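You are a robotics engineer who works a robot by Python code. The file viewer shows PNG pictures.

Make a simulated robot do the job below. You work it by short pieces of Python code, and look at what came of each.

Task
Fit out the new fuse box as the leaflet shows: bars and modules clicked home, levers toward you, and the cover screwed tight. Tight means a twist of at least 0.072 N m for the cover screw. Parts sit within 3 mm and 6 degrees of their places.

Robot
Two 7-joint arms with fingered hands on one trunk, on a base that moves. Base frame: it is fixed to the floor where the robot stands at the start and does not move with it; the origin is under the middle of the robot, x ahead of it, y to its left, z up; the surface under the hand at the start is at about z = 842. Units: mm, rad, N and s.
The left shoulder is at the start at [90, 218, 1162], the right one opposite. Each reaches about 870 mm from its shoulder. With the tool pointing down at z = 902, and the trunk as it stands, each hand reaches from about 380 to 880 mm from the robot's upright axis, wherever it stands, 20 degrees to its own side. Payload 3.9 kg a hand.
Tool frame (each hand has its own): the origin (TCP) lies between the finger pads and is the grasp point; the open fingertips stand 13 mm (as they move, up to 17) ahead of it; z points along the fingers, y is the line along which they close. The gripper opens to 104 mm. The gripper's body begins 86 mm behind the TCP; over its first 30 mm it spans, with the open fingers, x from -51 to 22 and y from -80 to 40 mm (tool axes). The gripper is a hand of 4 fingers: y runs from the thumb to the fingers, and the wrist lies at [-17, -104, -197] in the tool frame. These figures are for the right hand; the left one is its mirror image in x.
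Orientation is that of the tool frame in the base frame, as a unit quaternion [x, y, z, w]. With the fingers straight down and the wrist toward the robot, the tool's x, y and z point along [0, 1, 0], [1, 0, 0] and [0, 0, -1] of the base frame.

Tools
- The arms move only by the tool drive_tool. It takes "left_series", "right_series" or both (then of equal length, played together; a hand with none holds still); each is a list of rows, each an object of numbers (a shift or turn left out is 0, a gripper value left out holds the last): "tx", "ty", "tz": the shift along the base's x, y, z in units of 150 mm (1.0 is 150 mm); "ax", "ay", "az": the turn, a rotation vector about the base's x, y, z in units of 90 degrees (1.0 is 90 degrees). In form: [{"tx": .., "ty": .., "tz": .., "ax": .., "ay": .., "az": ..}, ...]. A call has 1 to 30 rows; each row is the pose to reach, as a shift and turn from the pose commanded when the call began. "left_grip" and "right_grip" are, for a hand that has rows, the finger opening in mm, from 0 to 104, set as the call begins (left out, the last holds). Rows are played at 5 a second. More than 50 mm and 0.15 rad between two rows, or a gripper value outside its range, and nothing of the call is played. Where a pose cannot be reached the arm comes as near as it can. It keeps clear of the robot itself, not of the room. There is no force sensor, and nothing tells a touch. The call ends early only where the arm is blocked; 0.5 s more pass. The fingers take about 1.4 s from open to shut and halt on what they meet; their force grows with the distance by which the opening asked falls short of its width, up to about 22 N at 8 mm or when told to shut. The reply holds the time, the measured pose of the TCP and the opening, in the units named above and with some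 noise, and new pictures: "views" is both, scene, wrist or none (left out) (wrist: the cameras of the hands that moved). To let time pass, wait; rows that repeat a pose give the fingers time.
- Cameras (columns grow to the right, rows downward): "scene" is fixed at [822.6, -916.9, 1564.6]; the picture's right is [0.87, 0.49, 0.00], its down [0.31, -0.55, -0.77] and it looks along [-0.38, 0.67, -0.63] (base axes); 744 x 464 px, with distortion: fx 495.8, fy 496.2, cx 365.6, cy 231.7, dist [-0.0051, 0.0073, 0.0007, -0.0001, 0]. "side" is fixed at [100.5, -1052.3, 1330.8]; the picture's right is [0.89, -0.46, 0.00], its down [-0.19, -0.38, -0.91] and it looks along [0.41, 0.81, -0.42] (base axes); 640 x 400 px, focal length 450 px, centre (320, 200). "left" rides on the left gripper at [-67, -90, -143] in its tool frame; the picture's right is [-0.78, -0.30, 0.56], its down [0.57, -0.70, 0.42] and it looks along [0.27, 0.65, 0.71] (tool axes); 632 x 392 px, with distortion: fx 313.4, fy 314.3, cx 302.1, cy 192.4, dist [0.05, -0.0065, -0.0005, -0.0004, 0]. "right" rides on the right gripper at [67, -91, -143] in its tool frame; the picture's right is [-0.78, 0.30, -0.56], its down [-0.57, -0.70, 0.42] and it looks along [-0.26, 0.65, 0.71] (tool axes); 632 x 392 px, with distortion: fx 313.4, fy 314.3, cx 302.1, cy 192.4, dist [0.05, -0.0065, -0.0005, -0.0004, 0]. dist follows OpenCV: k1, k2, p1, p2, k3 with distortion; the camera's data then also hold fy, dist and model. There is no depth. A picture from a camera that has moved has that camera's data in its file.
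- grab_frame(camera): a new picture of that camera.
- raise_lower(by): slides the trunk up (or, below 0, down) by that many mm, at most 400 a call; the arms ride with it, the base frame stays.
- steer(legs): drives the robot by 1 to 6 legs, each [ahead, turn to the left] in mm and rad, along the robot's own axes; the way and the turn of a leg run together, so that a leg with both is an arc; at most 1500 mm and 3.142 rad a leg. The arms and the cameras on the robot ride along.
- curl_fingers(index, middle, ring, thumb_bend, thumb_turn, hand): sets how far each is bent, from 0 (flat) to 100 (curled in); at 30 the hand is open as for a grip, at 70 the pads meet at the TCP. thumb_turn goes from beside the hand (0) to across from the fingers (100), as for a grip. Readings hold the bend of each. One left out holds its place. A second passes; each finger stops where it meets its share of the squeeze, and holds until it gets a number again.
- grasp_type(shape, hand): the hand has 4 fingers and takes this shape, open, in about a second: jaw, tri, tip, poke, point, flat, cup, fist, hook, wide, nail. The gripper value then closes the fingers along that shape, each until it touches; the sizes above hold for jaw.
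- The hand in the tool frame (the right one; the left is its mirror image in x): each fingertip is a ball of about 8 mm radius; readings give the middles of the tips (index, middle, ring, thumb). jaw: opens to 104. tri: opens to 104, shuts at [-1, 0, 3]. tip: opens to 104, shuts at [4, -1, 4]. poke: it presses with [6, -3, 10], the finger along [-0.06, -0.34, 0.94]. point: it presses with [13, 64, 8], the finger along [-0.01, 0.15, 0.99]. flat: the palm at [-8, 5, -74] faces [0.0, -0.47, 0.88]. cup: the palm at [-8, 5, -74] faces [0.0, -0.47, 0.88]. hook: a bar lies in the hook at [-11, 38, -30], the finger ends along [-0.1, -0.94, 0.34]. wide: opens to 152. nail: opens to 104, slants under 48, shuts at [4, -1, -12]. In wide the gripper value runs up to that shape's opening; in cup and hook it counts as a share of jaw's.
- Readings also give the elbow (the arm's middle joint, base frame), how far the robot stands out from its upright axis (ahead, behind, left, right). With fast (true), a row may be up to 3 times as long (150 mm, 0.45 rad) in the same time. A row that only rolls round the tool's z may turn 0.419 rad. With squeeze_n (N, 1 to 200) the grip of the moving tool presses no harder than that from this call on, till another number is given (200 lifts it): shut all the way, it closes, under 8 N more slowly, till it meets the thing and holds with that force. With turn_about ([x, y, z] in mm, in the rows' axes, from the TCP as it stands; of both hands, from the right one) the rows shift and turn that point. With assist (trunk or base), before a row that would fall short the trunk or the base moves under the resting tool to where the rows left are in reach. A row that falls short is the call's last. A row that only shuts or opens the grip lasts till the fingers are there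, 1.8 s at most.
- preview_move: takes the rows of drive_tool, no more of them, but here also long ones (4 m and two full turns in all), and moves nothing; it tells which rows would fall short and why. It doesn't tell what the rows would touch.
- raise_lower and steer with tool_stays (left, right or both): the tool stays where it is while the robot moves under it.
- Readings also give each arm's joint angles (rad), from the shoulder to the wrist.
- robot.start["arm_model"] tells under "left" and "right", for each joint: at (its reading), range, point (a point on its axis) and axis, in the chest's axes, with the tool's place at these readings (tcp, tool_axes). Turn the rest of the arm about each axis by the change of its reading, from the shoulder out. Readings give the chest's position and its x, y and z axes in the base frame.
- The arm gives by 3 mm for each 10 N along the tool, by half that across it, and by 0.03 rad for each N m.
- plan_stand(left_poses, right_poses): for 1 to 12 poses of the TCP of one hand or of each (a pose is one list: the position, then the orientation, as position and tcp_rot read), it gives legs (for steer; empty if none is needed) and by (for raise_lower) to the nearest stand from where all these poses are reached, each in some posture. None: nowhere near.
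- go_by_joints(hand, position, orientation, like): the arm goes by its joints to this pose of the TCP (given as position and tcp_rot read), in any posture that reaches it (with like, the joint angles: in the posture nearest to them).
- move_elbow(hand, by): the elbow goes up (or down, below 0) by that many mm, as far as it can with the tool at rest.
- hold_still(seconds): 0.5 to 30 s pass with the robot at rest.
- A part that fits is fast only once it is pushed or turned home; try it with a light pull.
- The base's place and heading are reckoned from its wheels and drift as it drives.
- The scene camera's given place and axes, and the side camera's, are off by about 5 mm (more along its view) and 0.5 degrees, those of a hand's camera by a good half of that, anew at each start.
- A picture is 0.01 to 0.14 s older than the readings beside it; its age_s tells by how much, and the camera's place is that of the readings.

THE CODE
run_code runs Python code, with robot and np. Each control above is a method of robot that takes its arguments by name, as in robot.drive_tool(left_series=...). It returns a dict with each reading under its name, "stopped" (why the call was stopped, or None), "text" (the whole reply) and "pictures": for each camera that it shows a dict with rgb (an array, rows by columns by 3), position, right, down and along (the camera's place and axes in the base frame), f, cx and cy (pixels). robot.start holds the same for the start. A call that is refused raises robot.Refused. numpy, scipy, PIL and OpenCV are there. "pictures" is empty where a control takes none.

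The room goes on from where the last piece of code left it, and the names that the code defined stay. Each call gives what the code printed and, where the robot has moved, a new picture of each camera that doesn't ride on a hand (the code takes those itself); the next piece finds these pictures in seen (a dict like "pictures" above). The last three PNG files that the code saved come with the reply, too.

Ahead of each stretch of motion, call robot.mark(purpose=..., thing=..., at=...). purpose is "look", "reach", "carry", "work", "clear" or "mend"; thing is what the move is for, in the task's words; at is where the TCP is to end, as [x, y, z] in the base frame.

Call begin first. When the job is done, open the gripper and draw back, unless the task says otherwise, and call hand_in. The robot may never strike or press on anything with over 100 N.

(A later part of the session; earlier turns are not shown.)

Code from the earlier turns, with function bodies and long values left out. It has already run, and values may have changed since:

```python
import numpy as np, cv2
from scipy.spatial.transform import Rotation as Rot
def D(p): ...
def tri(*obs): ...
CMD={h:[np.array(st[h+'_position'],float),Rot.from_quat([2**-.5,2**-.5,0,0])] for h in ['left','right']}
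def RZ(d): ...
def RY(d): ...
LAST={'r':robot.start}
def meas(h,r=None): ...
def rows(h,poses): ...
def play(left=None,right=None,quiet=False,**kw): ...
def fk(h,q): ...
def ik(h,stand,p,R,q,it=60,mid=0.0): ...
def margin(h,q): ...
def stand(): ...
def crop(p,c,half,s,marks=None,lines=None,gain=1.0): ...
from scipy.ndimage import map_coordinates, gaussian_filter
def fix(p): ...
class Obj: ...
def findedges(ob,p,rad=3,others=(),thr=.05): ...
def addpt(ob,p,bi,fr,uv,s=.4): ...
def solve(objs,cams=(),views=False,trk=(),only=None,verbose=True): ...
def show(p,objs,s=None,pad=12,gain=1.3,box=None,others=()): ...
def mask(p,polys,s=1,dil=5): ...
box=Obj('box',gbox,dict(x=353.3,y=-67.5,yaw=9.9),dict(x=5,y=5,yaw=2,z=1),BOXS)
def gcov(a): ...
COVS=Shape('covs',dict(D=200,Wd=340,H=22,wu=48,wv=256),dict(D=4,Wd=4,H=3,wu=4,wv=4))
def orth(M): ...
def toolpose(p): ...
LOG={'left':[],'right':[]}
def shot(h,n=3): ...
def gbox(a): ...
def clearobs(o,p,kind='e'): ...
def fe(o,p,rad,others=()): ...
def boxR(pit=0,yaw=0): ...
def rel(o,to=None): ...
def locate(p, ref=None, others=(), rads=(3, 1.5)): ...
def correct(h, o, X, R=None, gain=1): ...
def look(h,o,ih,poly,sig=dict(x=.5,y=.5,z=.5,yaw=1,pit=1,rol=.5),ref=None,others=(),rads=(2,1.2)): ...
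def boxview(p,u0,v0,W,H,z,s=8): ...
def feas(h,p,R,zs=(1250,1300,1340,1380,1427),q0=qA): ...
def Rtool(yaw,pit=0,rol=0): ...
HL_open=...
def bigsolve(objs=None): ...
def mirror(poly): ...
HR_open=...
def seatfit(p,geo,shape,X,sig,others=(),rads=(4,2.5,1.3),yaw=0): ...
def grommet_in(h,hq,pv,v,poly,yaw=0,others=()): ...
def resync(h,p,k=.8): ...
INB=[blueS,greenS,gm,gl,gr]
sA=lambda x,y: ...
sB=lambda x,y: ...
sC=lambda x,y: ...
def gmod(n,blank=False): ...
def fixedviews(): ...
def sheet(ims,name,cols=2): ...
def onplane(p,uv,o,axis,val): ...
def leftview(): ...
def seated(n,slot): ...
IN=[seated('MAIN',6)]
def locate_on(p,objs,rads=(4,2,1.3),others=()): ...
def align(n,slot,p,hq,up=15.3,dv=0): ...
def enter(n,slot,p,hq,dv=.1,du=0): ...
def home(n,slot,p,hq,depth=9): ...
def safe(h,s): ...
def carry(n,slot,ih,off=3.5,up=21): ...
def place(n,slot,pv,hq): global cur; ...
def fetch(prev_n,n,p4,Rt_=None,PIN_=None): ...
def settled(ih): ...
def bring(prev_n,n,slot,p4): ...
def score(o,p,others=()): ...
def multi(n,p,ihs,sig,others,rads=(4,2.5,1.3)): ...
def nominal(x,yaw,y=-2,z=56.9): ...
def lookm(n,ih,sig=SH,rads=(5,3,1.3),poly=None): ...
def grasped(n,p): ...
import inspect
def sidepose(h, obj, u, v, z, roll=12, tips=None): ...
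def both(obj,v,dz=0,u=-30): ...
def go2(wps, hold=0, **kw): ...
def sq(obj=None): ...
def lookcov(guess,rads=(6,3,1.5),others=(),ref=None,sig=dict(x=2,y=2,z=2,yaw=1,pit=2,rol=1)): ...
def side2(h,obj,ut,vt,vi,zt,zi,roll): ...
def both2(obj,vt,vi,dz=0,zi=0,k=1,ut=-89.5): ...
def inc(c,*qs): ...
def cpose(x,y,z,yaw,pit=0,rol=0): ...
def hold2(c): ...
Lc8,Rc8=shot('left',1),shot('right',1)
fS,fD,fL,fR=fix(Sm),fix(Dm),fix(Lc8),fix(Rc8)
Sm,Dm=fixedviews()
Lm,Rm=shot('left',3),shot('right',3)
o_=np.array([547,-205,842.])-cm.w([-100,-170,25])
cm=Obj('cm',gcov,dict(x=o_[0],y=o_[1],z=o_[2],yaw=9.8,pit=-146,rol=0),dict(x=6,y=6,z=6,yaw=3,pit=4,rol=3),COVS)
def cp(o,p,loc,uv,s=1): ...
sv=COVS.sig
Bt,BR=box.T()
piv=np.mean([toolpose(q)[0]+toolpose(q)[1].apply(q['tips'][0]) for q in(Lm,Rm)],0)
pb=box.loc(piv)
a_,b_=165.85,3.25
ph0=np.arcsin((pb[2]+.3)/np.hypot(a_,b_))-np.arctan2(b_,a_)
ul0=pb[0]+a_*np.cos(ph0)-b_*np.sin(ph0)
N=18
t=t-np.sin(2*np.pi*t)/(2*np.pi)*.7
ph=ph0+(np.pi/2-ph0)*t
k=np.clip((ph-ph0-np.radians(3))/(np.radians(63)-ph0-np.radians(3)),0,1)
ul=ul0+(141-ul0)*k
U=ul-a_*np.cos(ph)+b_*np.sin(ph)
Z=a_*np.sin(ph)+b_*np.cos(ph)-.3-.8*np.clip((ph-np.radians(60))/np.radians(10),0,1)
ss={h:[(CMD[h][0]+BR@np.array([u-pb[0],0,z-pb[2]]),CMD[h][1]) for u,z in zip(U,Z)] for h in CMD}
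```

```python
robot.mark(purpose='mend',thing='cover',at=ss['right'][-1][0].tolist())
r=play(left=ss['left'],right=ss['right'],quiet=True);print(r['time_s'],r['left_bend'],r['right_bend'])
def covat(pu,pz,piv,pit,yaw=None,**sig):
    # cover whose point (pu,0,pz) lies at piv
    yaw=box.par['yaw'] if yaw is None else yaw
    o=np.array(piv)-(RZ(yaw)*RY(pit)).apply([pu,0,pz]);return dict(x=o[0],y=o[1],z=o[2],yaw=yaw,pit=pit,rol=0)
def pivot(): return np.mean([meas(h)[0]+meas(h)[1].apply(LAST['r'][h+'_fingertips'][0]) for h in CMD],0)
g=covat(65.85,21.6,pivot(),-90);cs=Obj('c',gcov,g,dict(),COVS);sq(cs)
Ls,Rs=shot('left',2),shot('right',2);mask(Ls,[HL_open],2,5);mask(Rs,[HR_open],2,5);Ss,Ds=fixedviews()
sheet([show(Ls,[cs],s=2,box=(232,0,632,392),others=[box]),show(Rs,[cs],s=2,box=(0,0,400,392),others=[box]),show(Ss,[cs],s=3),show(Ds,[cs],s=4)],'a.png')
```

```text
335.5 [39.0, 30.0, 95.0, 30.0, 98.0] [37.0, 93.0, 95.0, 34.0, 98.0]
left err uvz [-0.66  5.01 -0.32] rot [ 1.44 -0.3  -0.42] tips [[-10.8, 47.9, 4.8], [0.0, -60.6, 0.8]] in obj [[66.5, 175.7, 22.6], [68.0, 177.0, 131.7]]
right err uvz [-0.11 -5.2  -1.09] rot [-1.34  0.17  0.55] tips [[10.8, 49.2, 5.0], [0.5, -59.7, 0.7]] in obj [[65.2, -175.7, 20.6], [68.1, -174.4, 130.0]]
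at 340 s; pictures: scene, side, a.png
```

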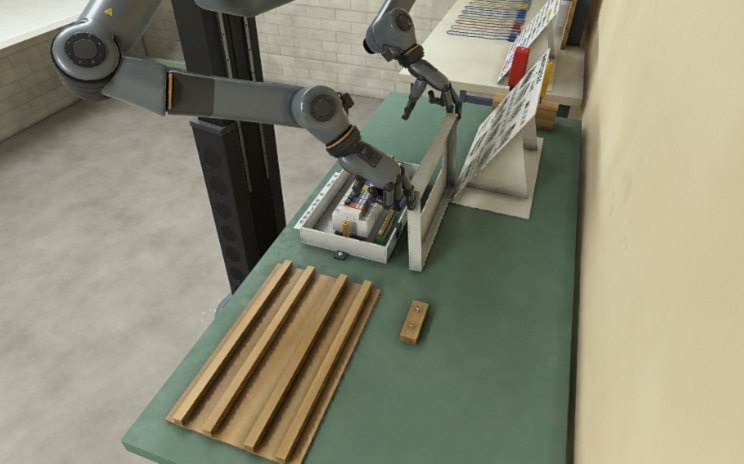

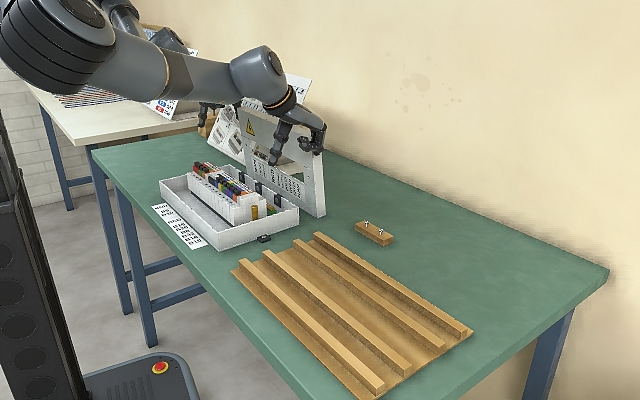

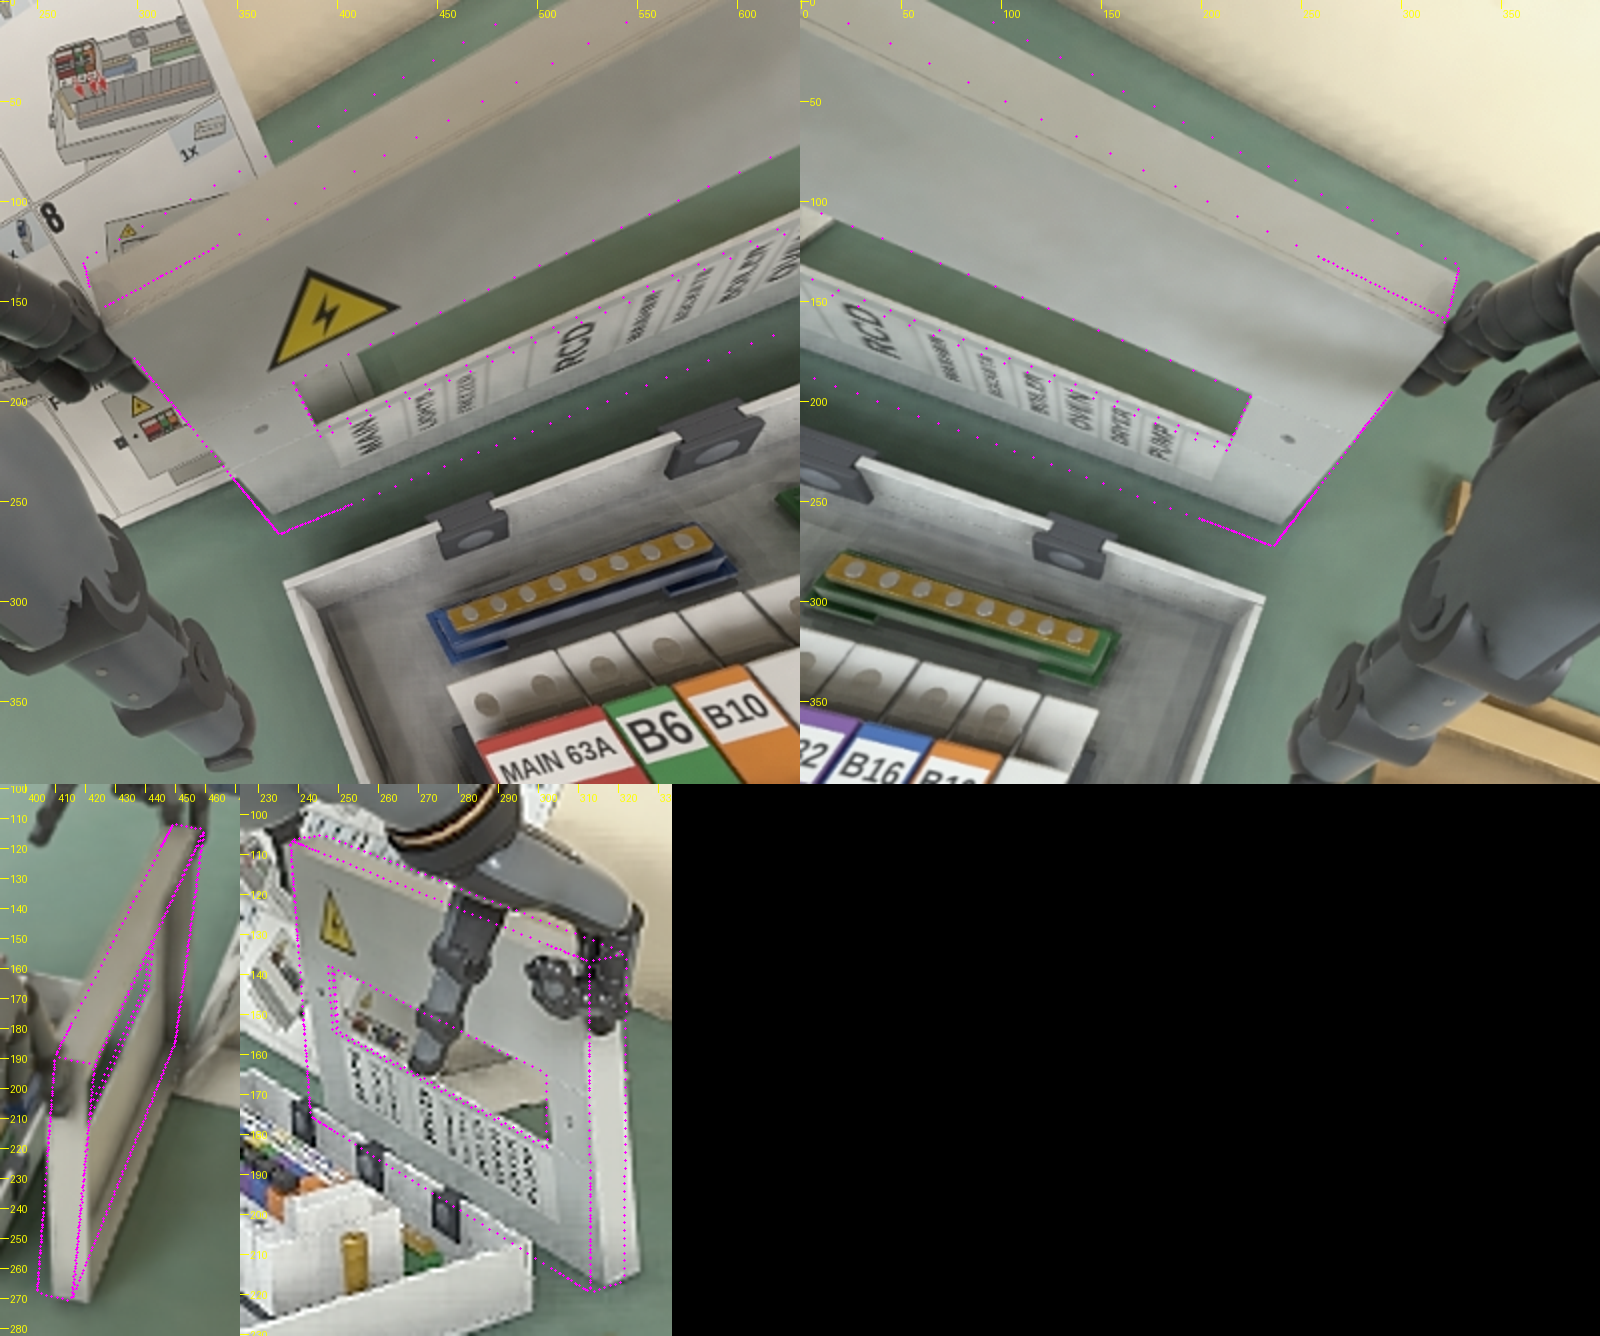

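```python
def fitcov(g,views,rads=(6,3,1.5),sig=dict(x=3,y=2,z=3,yaw=1,pit=3,rol=1),others=None,pts=()):
    c=Obj('cov',gcov,dict(g),dict(sig),COVS);sv=COVS.sig;COVS.sig={};others=[box] if others is None else others
    try:
        for p_,loc,uv in pts: cp(c,p_,loc,uv)
        if pts: solve([c],views=True,verbose=False)
        for rad in rads:
            for q in views: fe(c,q,rad if q['hand'] in('left','right') else min(rad,2),others)
            rr=solve([c],views=True,verbose=False)
    finally: COVS.sig=sv
    print(c,'rms %.2f'%np.sqrt(np.mean(rr.fun**2)));return c
for q in(Ls,Rs): locate_on(q,[box],rads=(3,1.5),others=[cs]+IN+INB);q['dv0']=q['dv'].copy()
cs=fitcov(covat(65.85,19,pivot(),-94.5),[Ls,Rs,Ss,Ds],pts=[(Ls,[-100,170,25],(369,257)),(Rs,[-100,-170,25],(240,262)),(Rs,[100,-170,25],(322,162))])
inc(cs,Ls,Rs)
for b_ in(-170,170): print('foot',box.loc(cs.w([-100.1,b_,24.9])),box.loc(cs.w([-100.1,b_,0])))
sheet([show(Ls,[cs],s=2,box=(232,0,632,392),others=[box]),show(Rs,[cs],s=2,box=(0,0,400,392),others=[box]),show(Ss,[cs],s=4),show(Ds,[cs],s=5)],'a.png')
```

```text
view [-0.24 -0.34 -0.27 -0.01  0.04  0.03] rms 0.27 236
view [ 0.06 -0.22 -0.22 -0.1  -0.02  0.  ] rms 0.34 206
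cov x=517.30 y=-41.35 z=943.48 yaw=9.51 pit=-95.55 rol=0.42 rms 0.22
left [[67.1, 175.2, 18.8], [79.5, 176.8, 127.2]] defl [-0.3   4.29  0.54] [ 0.41 -0.05  1.44]
right [[64.2, -175.5, 17.9], [77.8, -173.7, 126.5]] defl [-1.22 -5.08 -0.09] [-0.61  0.15 -1.5 ]
foot [ 152.23 -170.57   -1.1 ] [ 177.01 -170.5     1.31]
foot [151.31 169.43  -1.34] [176.09 169.5    1.07]
at 340 s; pictures: a.png
```

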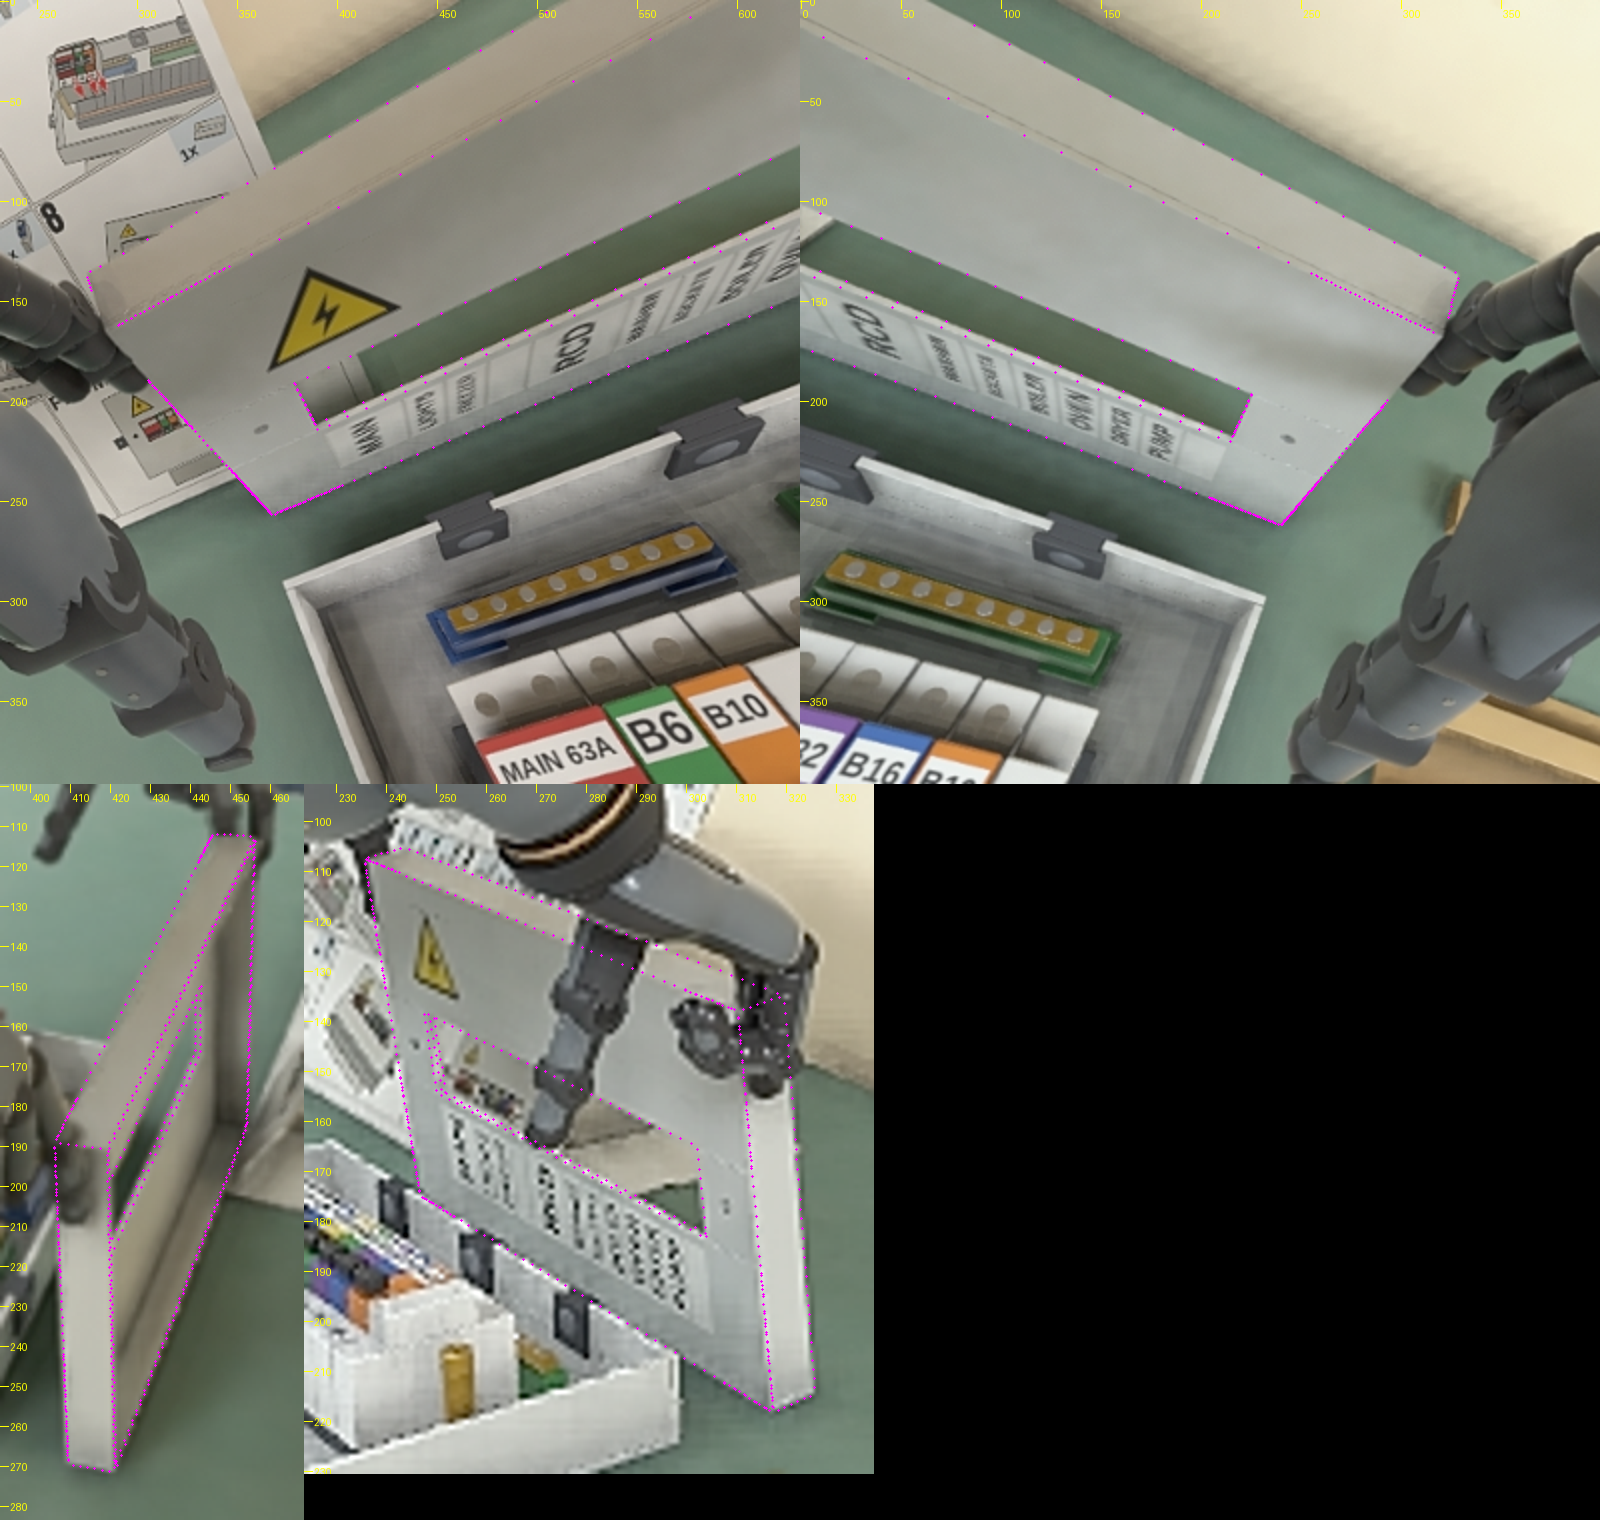

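```python
piv=np.mean([toolpose(q)[0]+toolpose(q)[1].apply(q['tips'][0]) for q in(Ls,Rs)],0);pb=box.loc(piv);print(pb,stand())
OFF={h:CMD[h][0]-piv for h in CMD};RH={h:CMD[h][1] for h in CMD}
def marg(P,st):
    o=[]
    for h in('left','right'):
        q=np.array(LAST['r'][h+'_joint angles']);q,er=ik(h,st,P+OFF[h],RH[h],q,60,.2);o.append('%.2f'%margin(h,q) if er<3e-3 else ' -- ')
    return ' '.join(o)
for zc in(1429,1485):
    print('chest',zc,'lifted',marg(piv+[0,-40,112],(0,0,0,zc)),'lifted fwd',marg(piv+[25,-40,112],(0,0,0,zc)))
    for B in(180,235,280):
        print('  back',B,[marg(box.w([u,0,z]),(-B,0,0,zc)) for u,z in[(-98,275),(-98,210),(-20,190),(40,130),(66,62)]])
print(robot.start['arm_model']['left'])
```

```text
[142.29  -0.64 164.36] (0, 0, 0, 1429.2)
chest 1429 lifted 0.03 0.18 lifted fwd 0.08 0.25
  back 180 [' --  0.06', '0.09 0.19', '0.26 0.40', '0.57 0.73', '0.86 1.03']
  back 235 ['0.02 0.18', '0.18 0.31', '0.39 0.57', '0.72 0.92', '1.04 1.12']
  back 280 ['0.13 0.31', '0.28 0.43', '0.52 0.72', '0.87 1.12', '0.98 0.97']
chest 1485 lifted 0.16 0.29 lifted fwd 0.21 0.36
  back 180 ['0.07 0.17', '0.25 0.33', '0.43 0.55', '0.75 0.91', '1.00 1.09']
  back 235 ['0.16 0.29', '0.34 0.45', '0.55 0.71', '0.91 1.10', '0.93 0.96']
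  back 280 ['0.26 0.41', '0.43 0.57', '0.68 0.86', '1.04 1.12', '0.84 0.58']
{'at': [1.33518, 0.44855, -0.46478, 1.63066, 0.69447, -2.0101, 0.86254], 'range': [[-1.15192, 2.96706], [-0.40143, 2.56563], [-2.56563, 2.56563], [0.03491, 2.51327], [-2.86234, 2.86234], [-2.00713, 2.00713], [-3.00197, 3.00197]], 'point': [[69.8, 153.7, 0.1], [89.8, 218.6, 15.1], [173.2, 236.7, -0.2], [376.0, 259.0, -15.6], [428.6, 189.1, 56.1], [515.7, 70.0, 245.0], [548.8, 70.0, 201.1]], 'axis': [[0.0, -0.9554, -0.2954], [0.2333, -0.2872, 0.929], [-0.9617, -0.2096, 0.1767], [0.0241, -0.7068, -0.7071], [-0.215, 0.687, -0.6941], [-0.6063, -0.6511, -0.4566], [-0.6015, -0.0002, 0.7989]], 'slides': [False, False, False, False, False, False, False], 'tcp': [620.1, 53.2, 48.5], 'tool_axes': [[-0.0007, 1.0, -0.0003], [1.0, 0.0007, -0.0004], [-0.0004, -0.0003, -1.0]]}
at 340 s; pictures: none, as the robot has not moved
```

```python
robot.mark(purpose='carry',thing='cover',at=(box.w([-106,0,270])+OFF['right']).tolist())
r=robot.raise_lower(by=54);LAST['r']=r
for h in CMD: CMD[h][0]=CMD[h][0]+[0,0,54]
print(r['stopped'],r['chest position'],r['robot x, y, heading'])
d=np.array([26,-42,54.]);t=np.arange(1,9)/8;t=t-np.sin(2*np.pi*t)/(2*np.pi)*.8
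ss={h:[(CMD[h][0]+d*k,CMD[h][1]) for k in t] for h in CMD}
tx=robot.preview_move(left_series=rows('left',ss['left']),right_series=rows('right',ss['right']))['text'];print(tx[:200])
if 'would fall short' not in tx:
    r=play(left=ss['left'],right=ss['right'],quiet=True)
cs=Obj('c',gcov,covat(65.85,18.4,pivot(),-92),dict(),COVS);sq(cs);print(r['left_joint angles'],r['right_joint angles'],r['chest position'],r['robot x, y, heading'])
Ls,Rs=shot('left',1),shot('right',1);mask(Ls,[HL_open],2,5);mask(Rs,[HR_open],2,5)
cs=fitcov(cs.par,[Ls,Rs],rads=(8,5,3,1.5));inc(cs,Ls,Rs)
for b_ in(-170,170): print('foot',box.loc(cs.w([-100.1,b_,24.9])),box.loc(cs.w([-100.1,b_,0])))
sheet([show(Ls,[cs],s=2,box=(232,0,632,392),others=[box]),show(Rs,[cs],s=2,box=(0,0,400,392),others=[box])],'a.png')
```

```text
None [0.9, -1.0, 1483.3] [2.3, 1.7, -0.002]
every row is in reach
left fingertips at the last pose, as now bent (base frame): [[492.0, 79.0, 1117.0], [495.0, 102.0, 1114.0], [424.0, 114.0, 1168.0], [381.0, 64.0, 1119.0]]
right fingertips at the
left err uvz [-4.19  4.71 -0.73] rot [ 1.53  0.27 -0.59] tips [[-11.0, 49.1, 4.7], [0.0, -60.6, 0.8]] in obj [[66.1, 175.9, 18.8], [72.5, 177.0, 128.9]]
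right err uvz [-2.86 -5.68 -1.41] rot [-1.35  0.75  0.61] tips [[10.8, 49.2, 5.0], [0.5, -59.7, 0.7]] in obj [[65.6, -175.9, 18.0], [73.3, -174.5, 127.2]]
[0.764, 1.025, -1.504, 2.311, 0.145, -1.398, 2.007] [0.03, 1.283, -0.557, 2.143, 0.635, -0.749, 0.953] [1.1, 0.9, 1482.1] [2.3, 1.7, -0.002]
cov x=541.91 y=-84.03 z=1046.86 yaw=9.08 pit=-94.47 rol=0.79 rms 0.26
left [[67.1, 175.5, 16.9], [78.5, 176.7, 126.6]] defl [-4.03  4.16  0.22] [0.42 0.54 1.6 ]
right [[66.4, -175.4, 18.0], [78.8, -173.8, 126.8]] defl [-2.68 -5.4   0.79] [-0.56  0.64 -1.45]
foot [ 167.15 -216.83  102.65] [ 191.98 -216.78  104.59]
foot [166.58 123.17 102.28] [191.41 123.21 104.22]
at 345 s; pictures: scene, side, a.png
```

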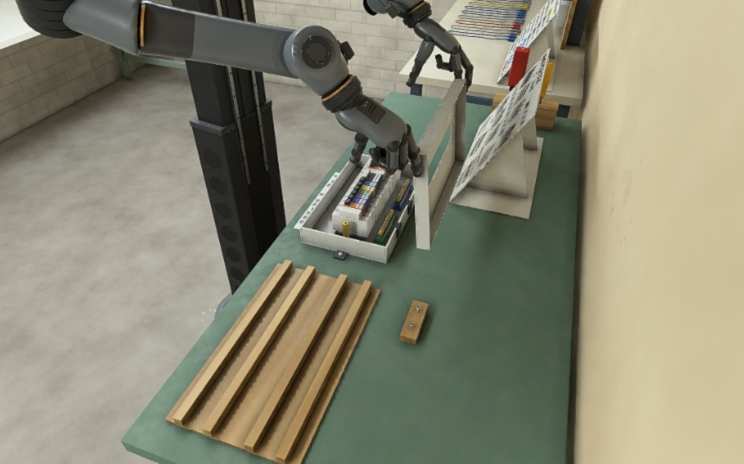

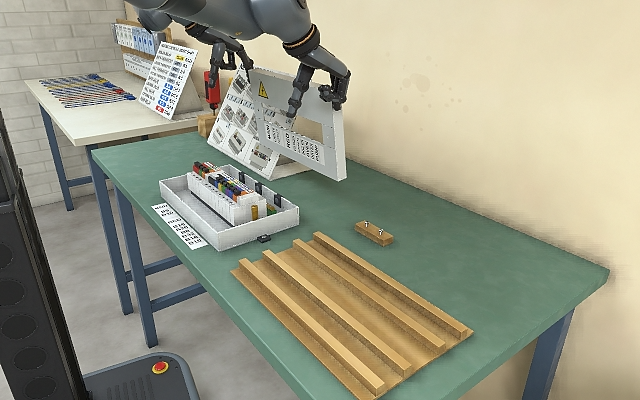

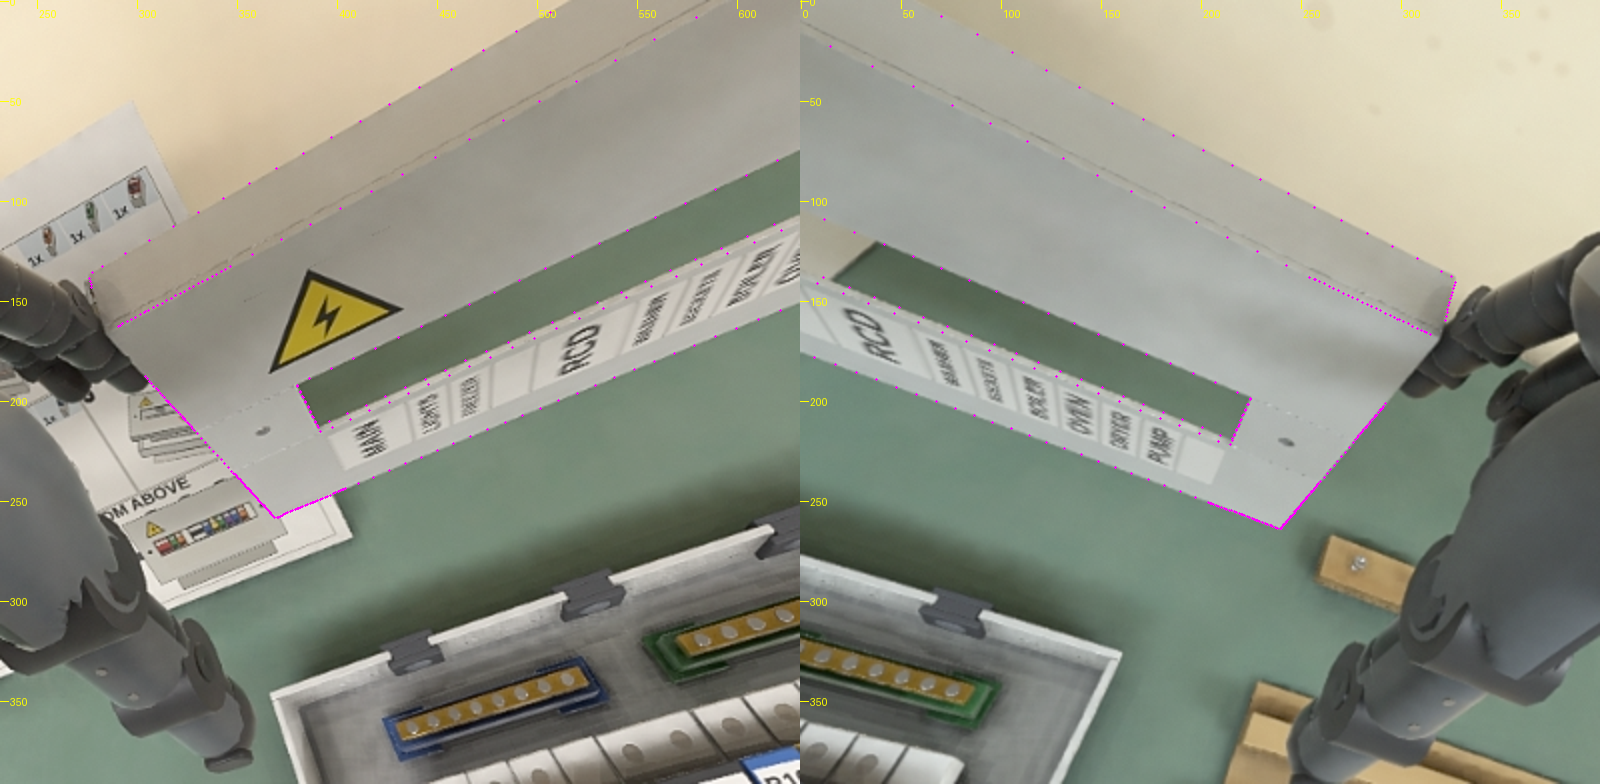

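```python
B0=np.array(r['robot x, y, heading']);BASE=np.zeros(3)
def stand():
    r=LAST['r'];return (BASE[0],BASE[1],BASE[2],r['chest position'][2])
def fkw(h,r):
    p,R,_,_=fk(h,np.array(r[h+'_joint angles']));Q=RZ(np.degrees(BASE[2]))
    return Q.apply(p+[.3,0,0])+[BASE[0],BASE[1],r['chest position'][2]],Q*Rot.from_matrix(orth(R))
def world(st,X): return RZ(np.degrees(st[2])).apply(X)+[st[0],st[1],st[3]]
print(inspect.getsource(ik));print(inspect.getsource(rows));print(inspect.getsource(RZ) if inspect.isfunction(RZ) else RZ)
```

```text
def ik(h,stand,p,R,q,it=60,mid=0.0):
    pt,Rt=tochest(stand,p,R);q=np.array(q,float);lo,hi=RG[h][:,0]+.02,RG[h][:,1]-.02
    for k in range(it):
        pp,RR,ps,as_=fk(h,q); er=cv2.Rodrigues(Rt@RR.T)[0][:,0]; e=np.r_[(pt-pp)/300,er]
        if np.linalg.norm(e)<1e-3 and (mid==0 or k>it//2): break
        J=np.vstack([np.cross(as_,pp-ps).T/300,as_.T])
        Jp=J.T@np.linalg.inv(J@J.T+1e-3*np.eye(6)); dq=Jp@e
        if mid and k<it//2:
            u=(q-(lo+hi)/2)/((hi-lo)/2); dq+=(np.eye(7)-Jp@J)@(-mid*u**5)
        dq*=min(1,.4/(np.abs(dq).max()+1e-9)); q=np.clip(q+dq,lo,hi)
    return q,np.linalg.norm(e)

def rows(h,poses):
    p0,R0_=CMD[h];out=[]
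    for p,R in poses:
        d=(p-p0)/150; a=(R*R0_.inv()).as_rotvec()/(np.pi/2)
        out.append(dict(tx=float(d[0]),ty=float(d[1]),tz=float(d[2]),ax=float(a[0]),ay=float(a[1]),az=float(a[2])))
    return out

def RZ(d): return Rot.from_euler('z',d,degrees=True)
at 345 s; pictures: none, as the robot has not moved
```

```python
def world(st,X): return Rot.from_euler('z',st[2]).apply(X)+[st[0],st[1],st[3]]
def drive(legs,**kw):
    global BASE
    b0=np.array(LAST['r']['robot x, y, heading']);r=robot.steer(legs=legs,**kw);LAST['r']=r;b1=np.array(r['robot x, y, heading'])
    Q=Rot.from_euler('z',b1[2]-b0[2])
    if 'tool_stays' not in kw:
        for h in CMD: CMD[h]=[Q.apply(CMD[h][0]-[b0[0],b0[1],0])+[b1[0],b1[1],0],Q*CMD[h][1]]
    BASE=b1-B0
    for h in LOG: LOG[h].clear()
    print(r['stopped'],b0,b1,r['chest position'],r['chest axes'][0]);return r
robot.mark(purpose='carry',thing='cover',at=(CMD['right'][0]-[284,0,0]).tolist())
r=drive([[-284,0]])
cs=Obj('c',gcov,covat(66.7,17.5,pivot(),-94),dict(),COVS);sq(cs)
Ls,Rs=shot('left',2),shot('right',2);mask(Ls,[HL_open],2,5);mask(Rs,[HR_open],2,5);print(Ls['raw'],Rs['raw'])
sheet([show(Ls,[cs,box]+IN,s=2,box=(232,0,632,392)),show(Rs,[cs,box]+IN,s=2,box=(0,0,400,392))],'a.png')
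```

```text
None [ 2.3  1.7 -0. ] [-285.3     0.7     0.01] [-285.0, -0.0, 1482.8] [1.0, 0.0076, -0.0001]
left err uvz [-3.61  3.19 -1.99] rot [ 1.52  0.24 -0.55] tips [[-11.8, 52.2, 4.0], [0.0, -60.6, 0.8]] in obj [[66.9, 175.0, 18.0], [76.4, 175.3, 131.1]]
right err uvz [-1.16 -5.97 -2.01] rot [-1.51  0.55  0.69] tips [[11.2, 50.0, 5.2], [0.5, -59.7, 0.7]] in obj [[66.5, -175.0, 17.0], [77.9, -174.7, 126.7]]
[[ 2.76  2.94 -4.54]
 [ 1.66  3.52 -3.46]
 [-0.79  3.95 -2.53]
 [ 2.21  3.23 -4.  ]] [[ 3.52 -6.59 -2.07]
 [ 3.07 -5.53 -1.01]
 [ 1.26 -4.72 -1.97]
 [ 3.3  -6.06 -1.54]]
at 349 s; pictures: scene, side, a.png
```

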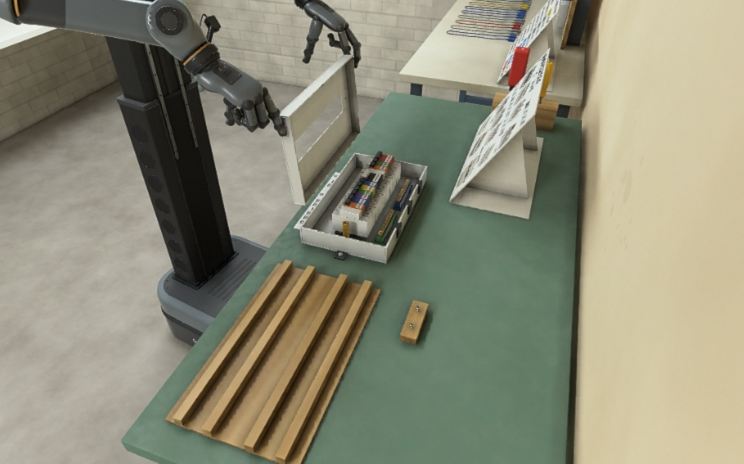

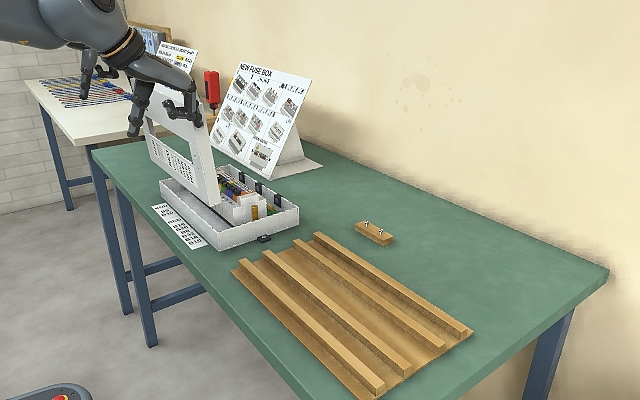

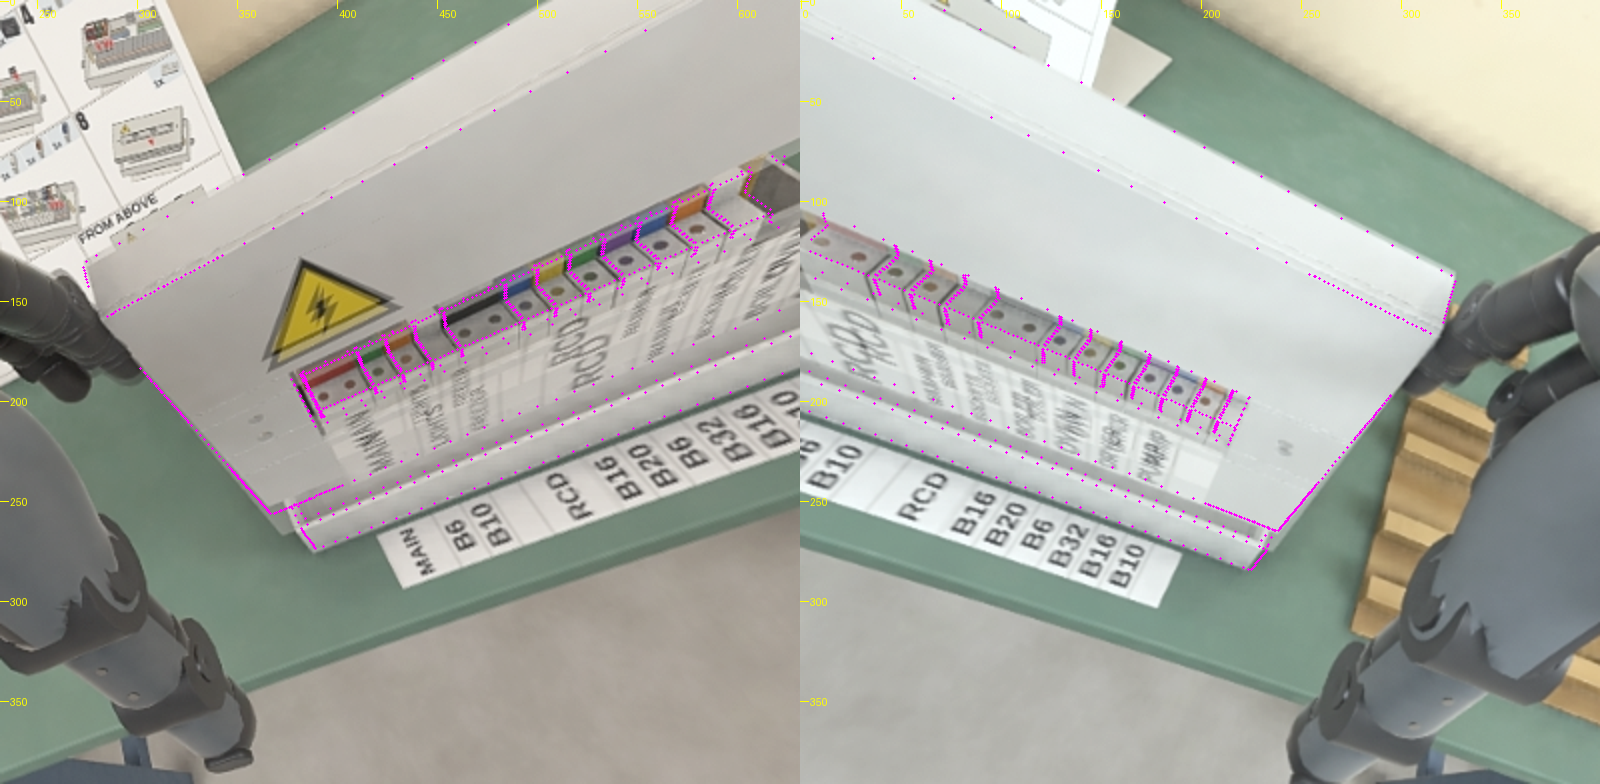

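```python
def tochest(stand,p,R):
    x,y,hd,z=stand; Rb=Rot.from_euler('z',hd); return Rb.inv().apply(np.array(p)-[x,y,z]),(Rb.inv()*R).as_matrix()
fr=[robot.grab_frame(camera='left')['pictures']['left']['rgb'].astype(float) for i in range(3)]
print([np.abs(gaussian_filter(fr[i]-fr[0],(1.5,1.5,0)))[100:250,300:600].mean() for i in(1,2)])
r=robot.preview_move(left_series=[dict(tx=0)],right_series=[dict(tx=0)]);print(r['text'])
Ls,Rs=shot('left',2),shot('right',2);mask(Ls,[HL_open],2,5);mask(Rs,[HR_open],2,5)
sheet([show(Ls,[cs,box]+IN,s=2,box=(232,0,632,392)),show(Rs,[cs,box]+IN,s=2,box=(0,0,400,392))],'a.png')
```

```text
[np.float64(5.384386640433046), np.float64(2.0093721211496787)]
every row is in reach
left fingertips at the last pose, as now bent (base frame): [[205.0, 82.0, 1116.0], [210.0, 106.0, 1114.0], [138.0, 117.0, 1168.0], [96.0, 67.0, 1118.0]]
right fingertips at the last pose, as now bent (base frame): [[267.0, -249.0, 1116.0], [216.0, -286.0, 1162.0], [215.0, -306.0, 1166.0], [159.0, -271.0, 1118.0]]
at 349 s; pictures: scene, side, a.png
```

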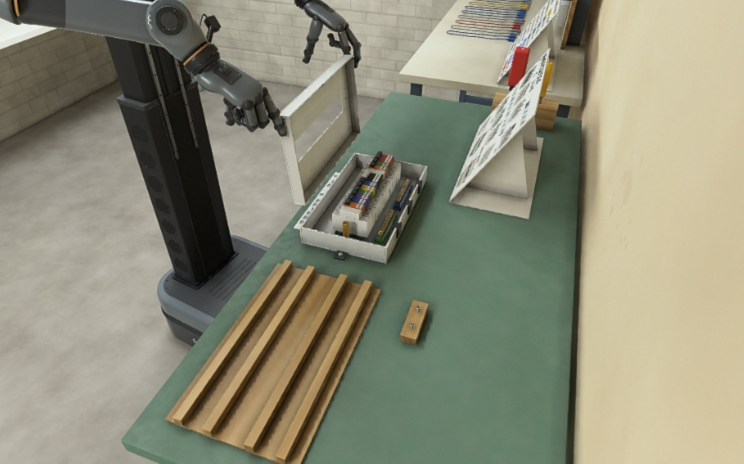

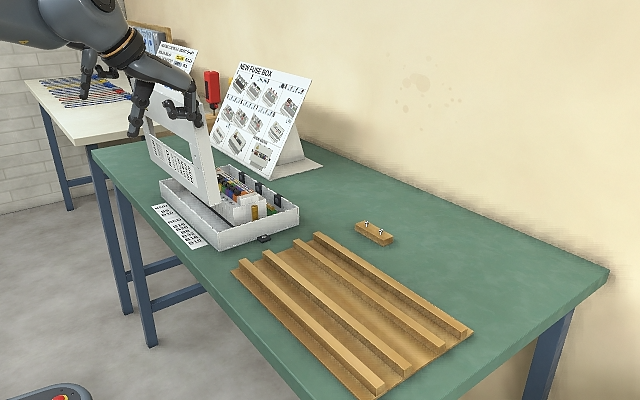

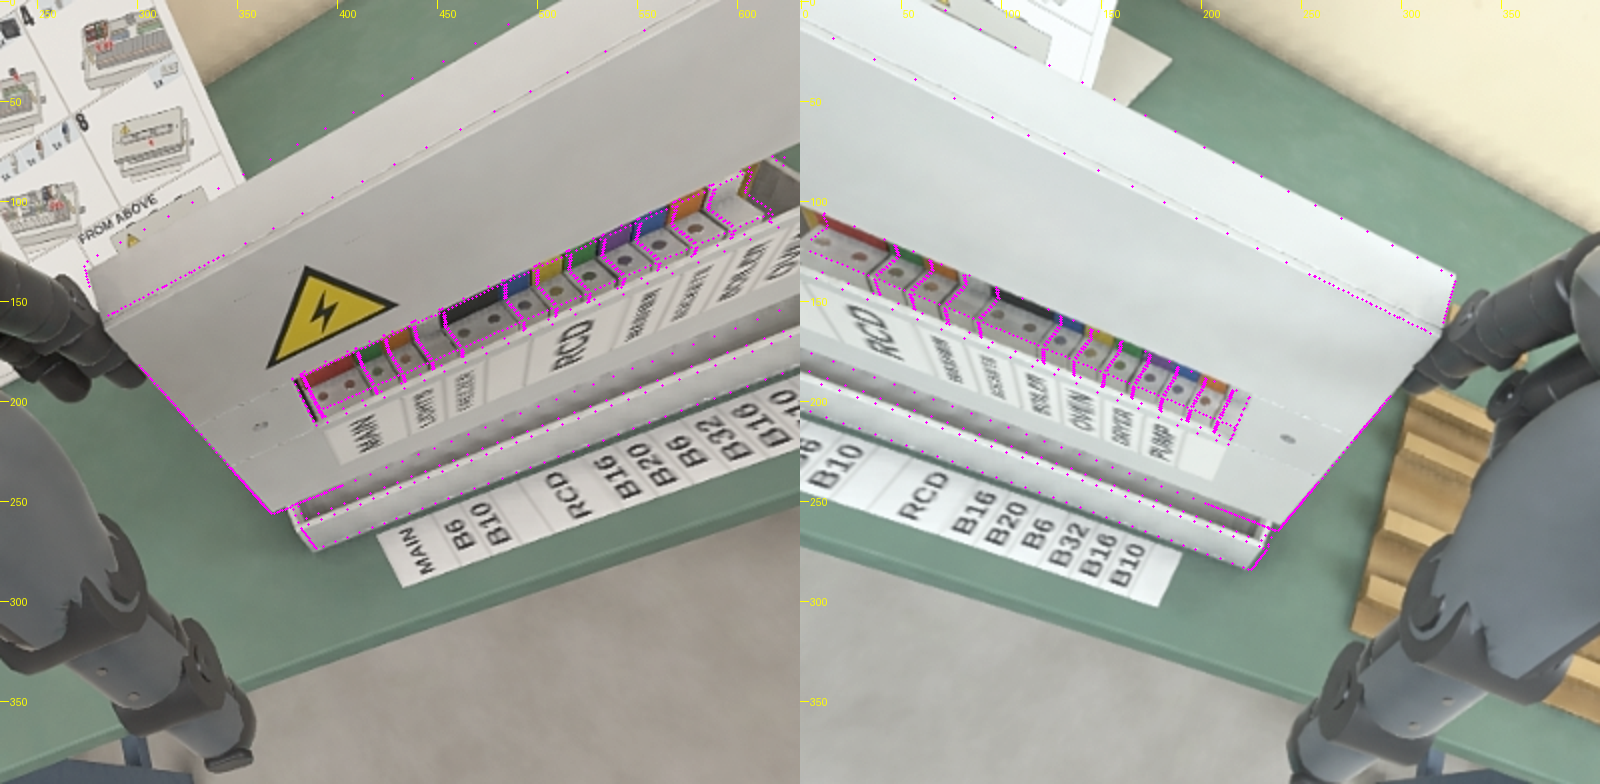

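```python
def allboxes():
    B=[tuple(b.ravel()) for b in box.boxes()]
    for o in IN:
        c=box.loc(o.T()[0]);B+=[tuple((b+c[:,None]).ravel()) for b in o.boxes()]
    return B
ALLB=allboxes();gall=lambda a:ALLB
def fitbox(views,others,rads=(4,2,1.3),sig=dict(x=4,y=4,yaw=1,z=.5)):
    b=Obj('ba',gall,{k:box.par[k] for k in('x','y','z','yaw')},dict(sig),None)
    for rad in rads:
        for q in views: findedges(b,q,rad,others)
        rr=solve([b],views=True,verbose=False)
    print(b,b.sd,'rms %.2f'%np.sqrt(np.mean(rr.fun**2)),len(rr.fun),[q['dv'] for q in views]);return b
cs=fitcov(cs.par,[Ls,Rs],rads=(5,3,1.5),others=[]);inc(cs,Ls,Rs)
ba=fitbox([Ls,Rs],[cs]);print(box)
for b_ in(-170,170): print('foot',ba.loc(cs.w([-100.1,b_,24.9])),ba.loc(cs.w([-100.1,b_,0])))
Ss,Ds=fixedviews();cf=fitcov(cs.par,[Ss,Ds],rads=(2,2,1.5),sig=dict(x=4,y=4,z=1,yaw=1,pit=1,rol=.5))
for b_ in(-170,170): print('foot (fixed cams)',box.loc(cf.w([-100.1,b_,24.9])),box.loc(cf.w([-100.1,b_,0])))
sheet([show(Ls,[cs,ba],s=3,box=(260,100,632,300)),show(Rs,[cs,ba],s=3,box=(0,100,340,300))],'a.png',cols=1)
```

```text
cov x=259.75 y=-79.97 z=1047.97 yaw=9.42 pit=-95.17 rol=0.98 rms 0.26
left [[67.9, 175.0, 15.2], [80.1, 176.8, 128.0]] defl [-3.34  3.01 -2.  ] [0.34 0.5  1.46]
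right [[66.2, -175.2, 18.0], [79.8, -173.7, 127.5]] defl [-2.19 -6.5  -1.96] [-0.66  0.43 -1.57]
ba x=350.84 y=-66.06 z=842.84 yaw=10.04 {'x': 0.51, 'y': 0.49, 'yaw': 0.09, 'z': 0.36} rms 0.41 846 [array([ 0.12, -0.07, -0.53, -0.04,  0.11, -0.04]), array([-0.09,  0.03,  0.35,  0.01,  0.01,  0.06])]
box x=352.76 y=-69.21 z=842.66 yaw=9.77
foot [-106.85 -168.07  103.46] [ -82.05 -167.91  105.7 ]
foot [-108.94  171.93  102.93] [-84.15 172.08 105.18]
cov x=261.60 y=-83.14 z=1047.39 yaw=9.16 pit=-94.94 rol=0.93 rms 0.17
foot (fixed cams) [-107.45 -168.49  103.09] [ -82.64 -168.35  105.23]
foot (fixed cams) [-109.36  171.5   102.62] [-84.55 171.64 104.76]
at 349 s; pictures: a.png
```

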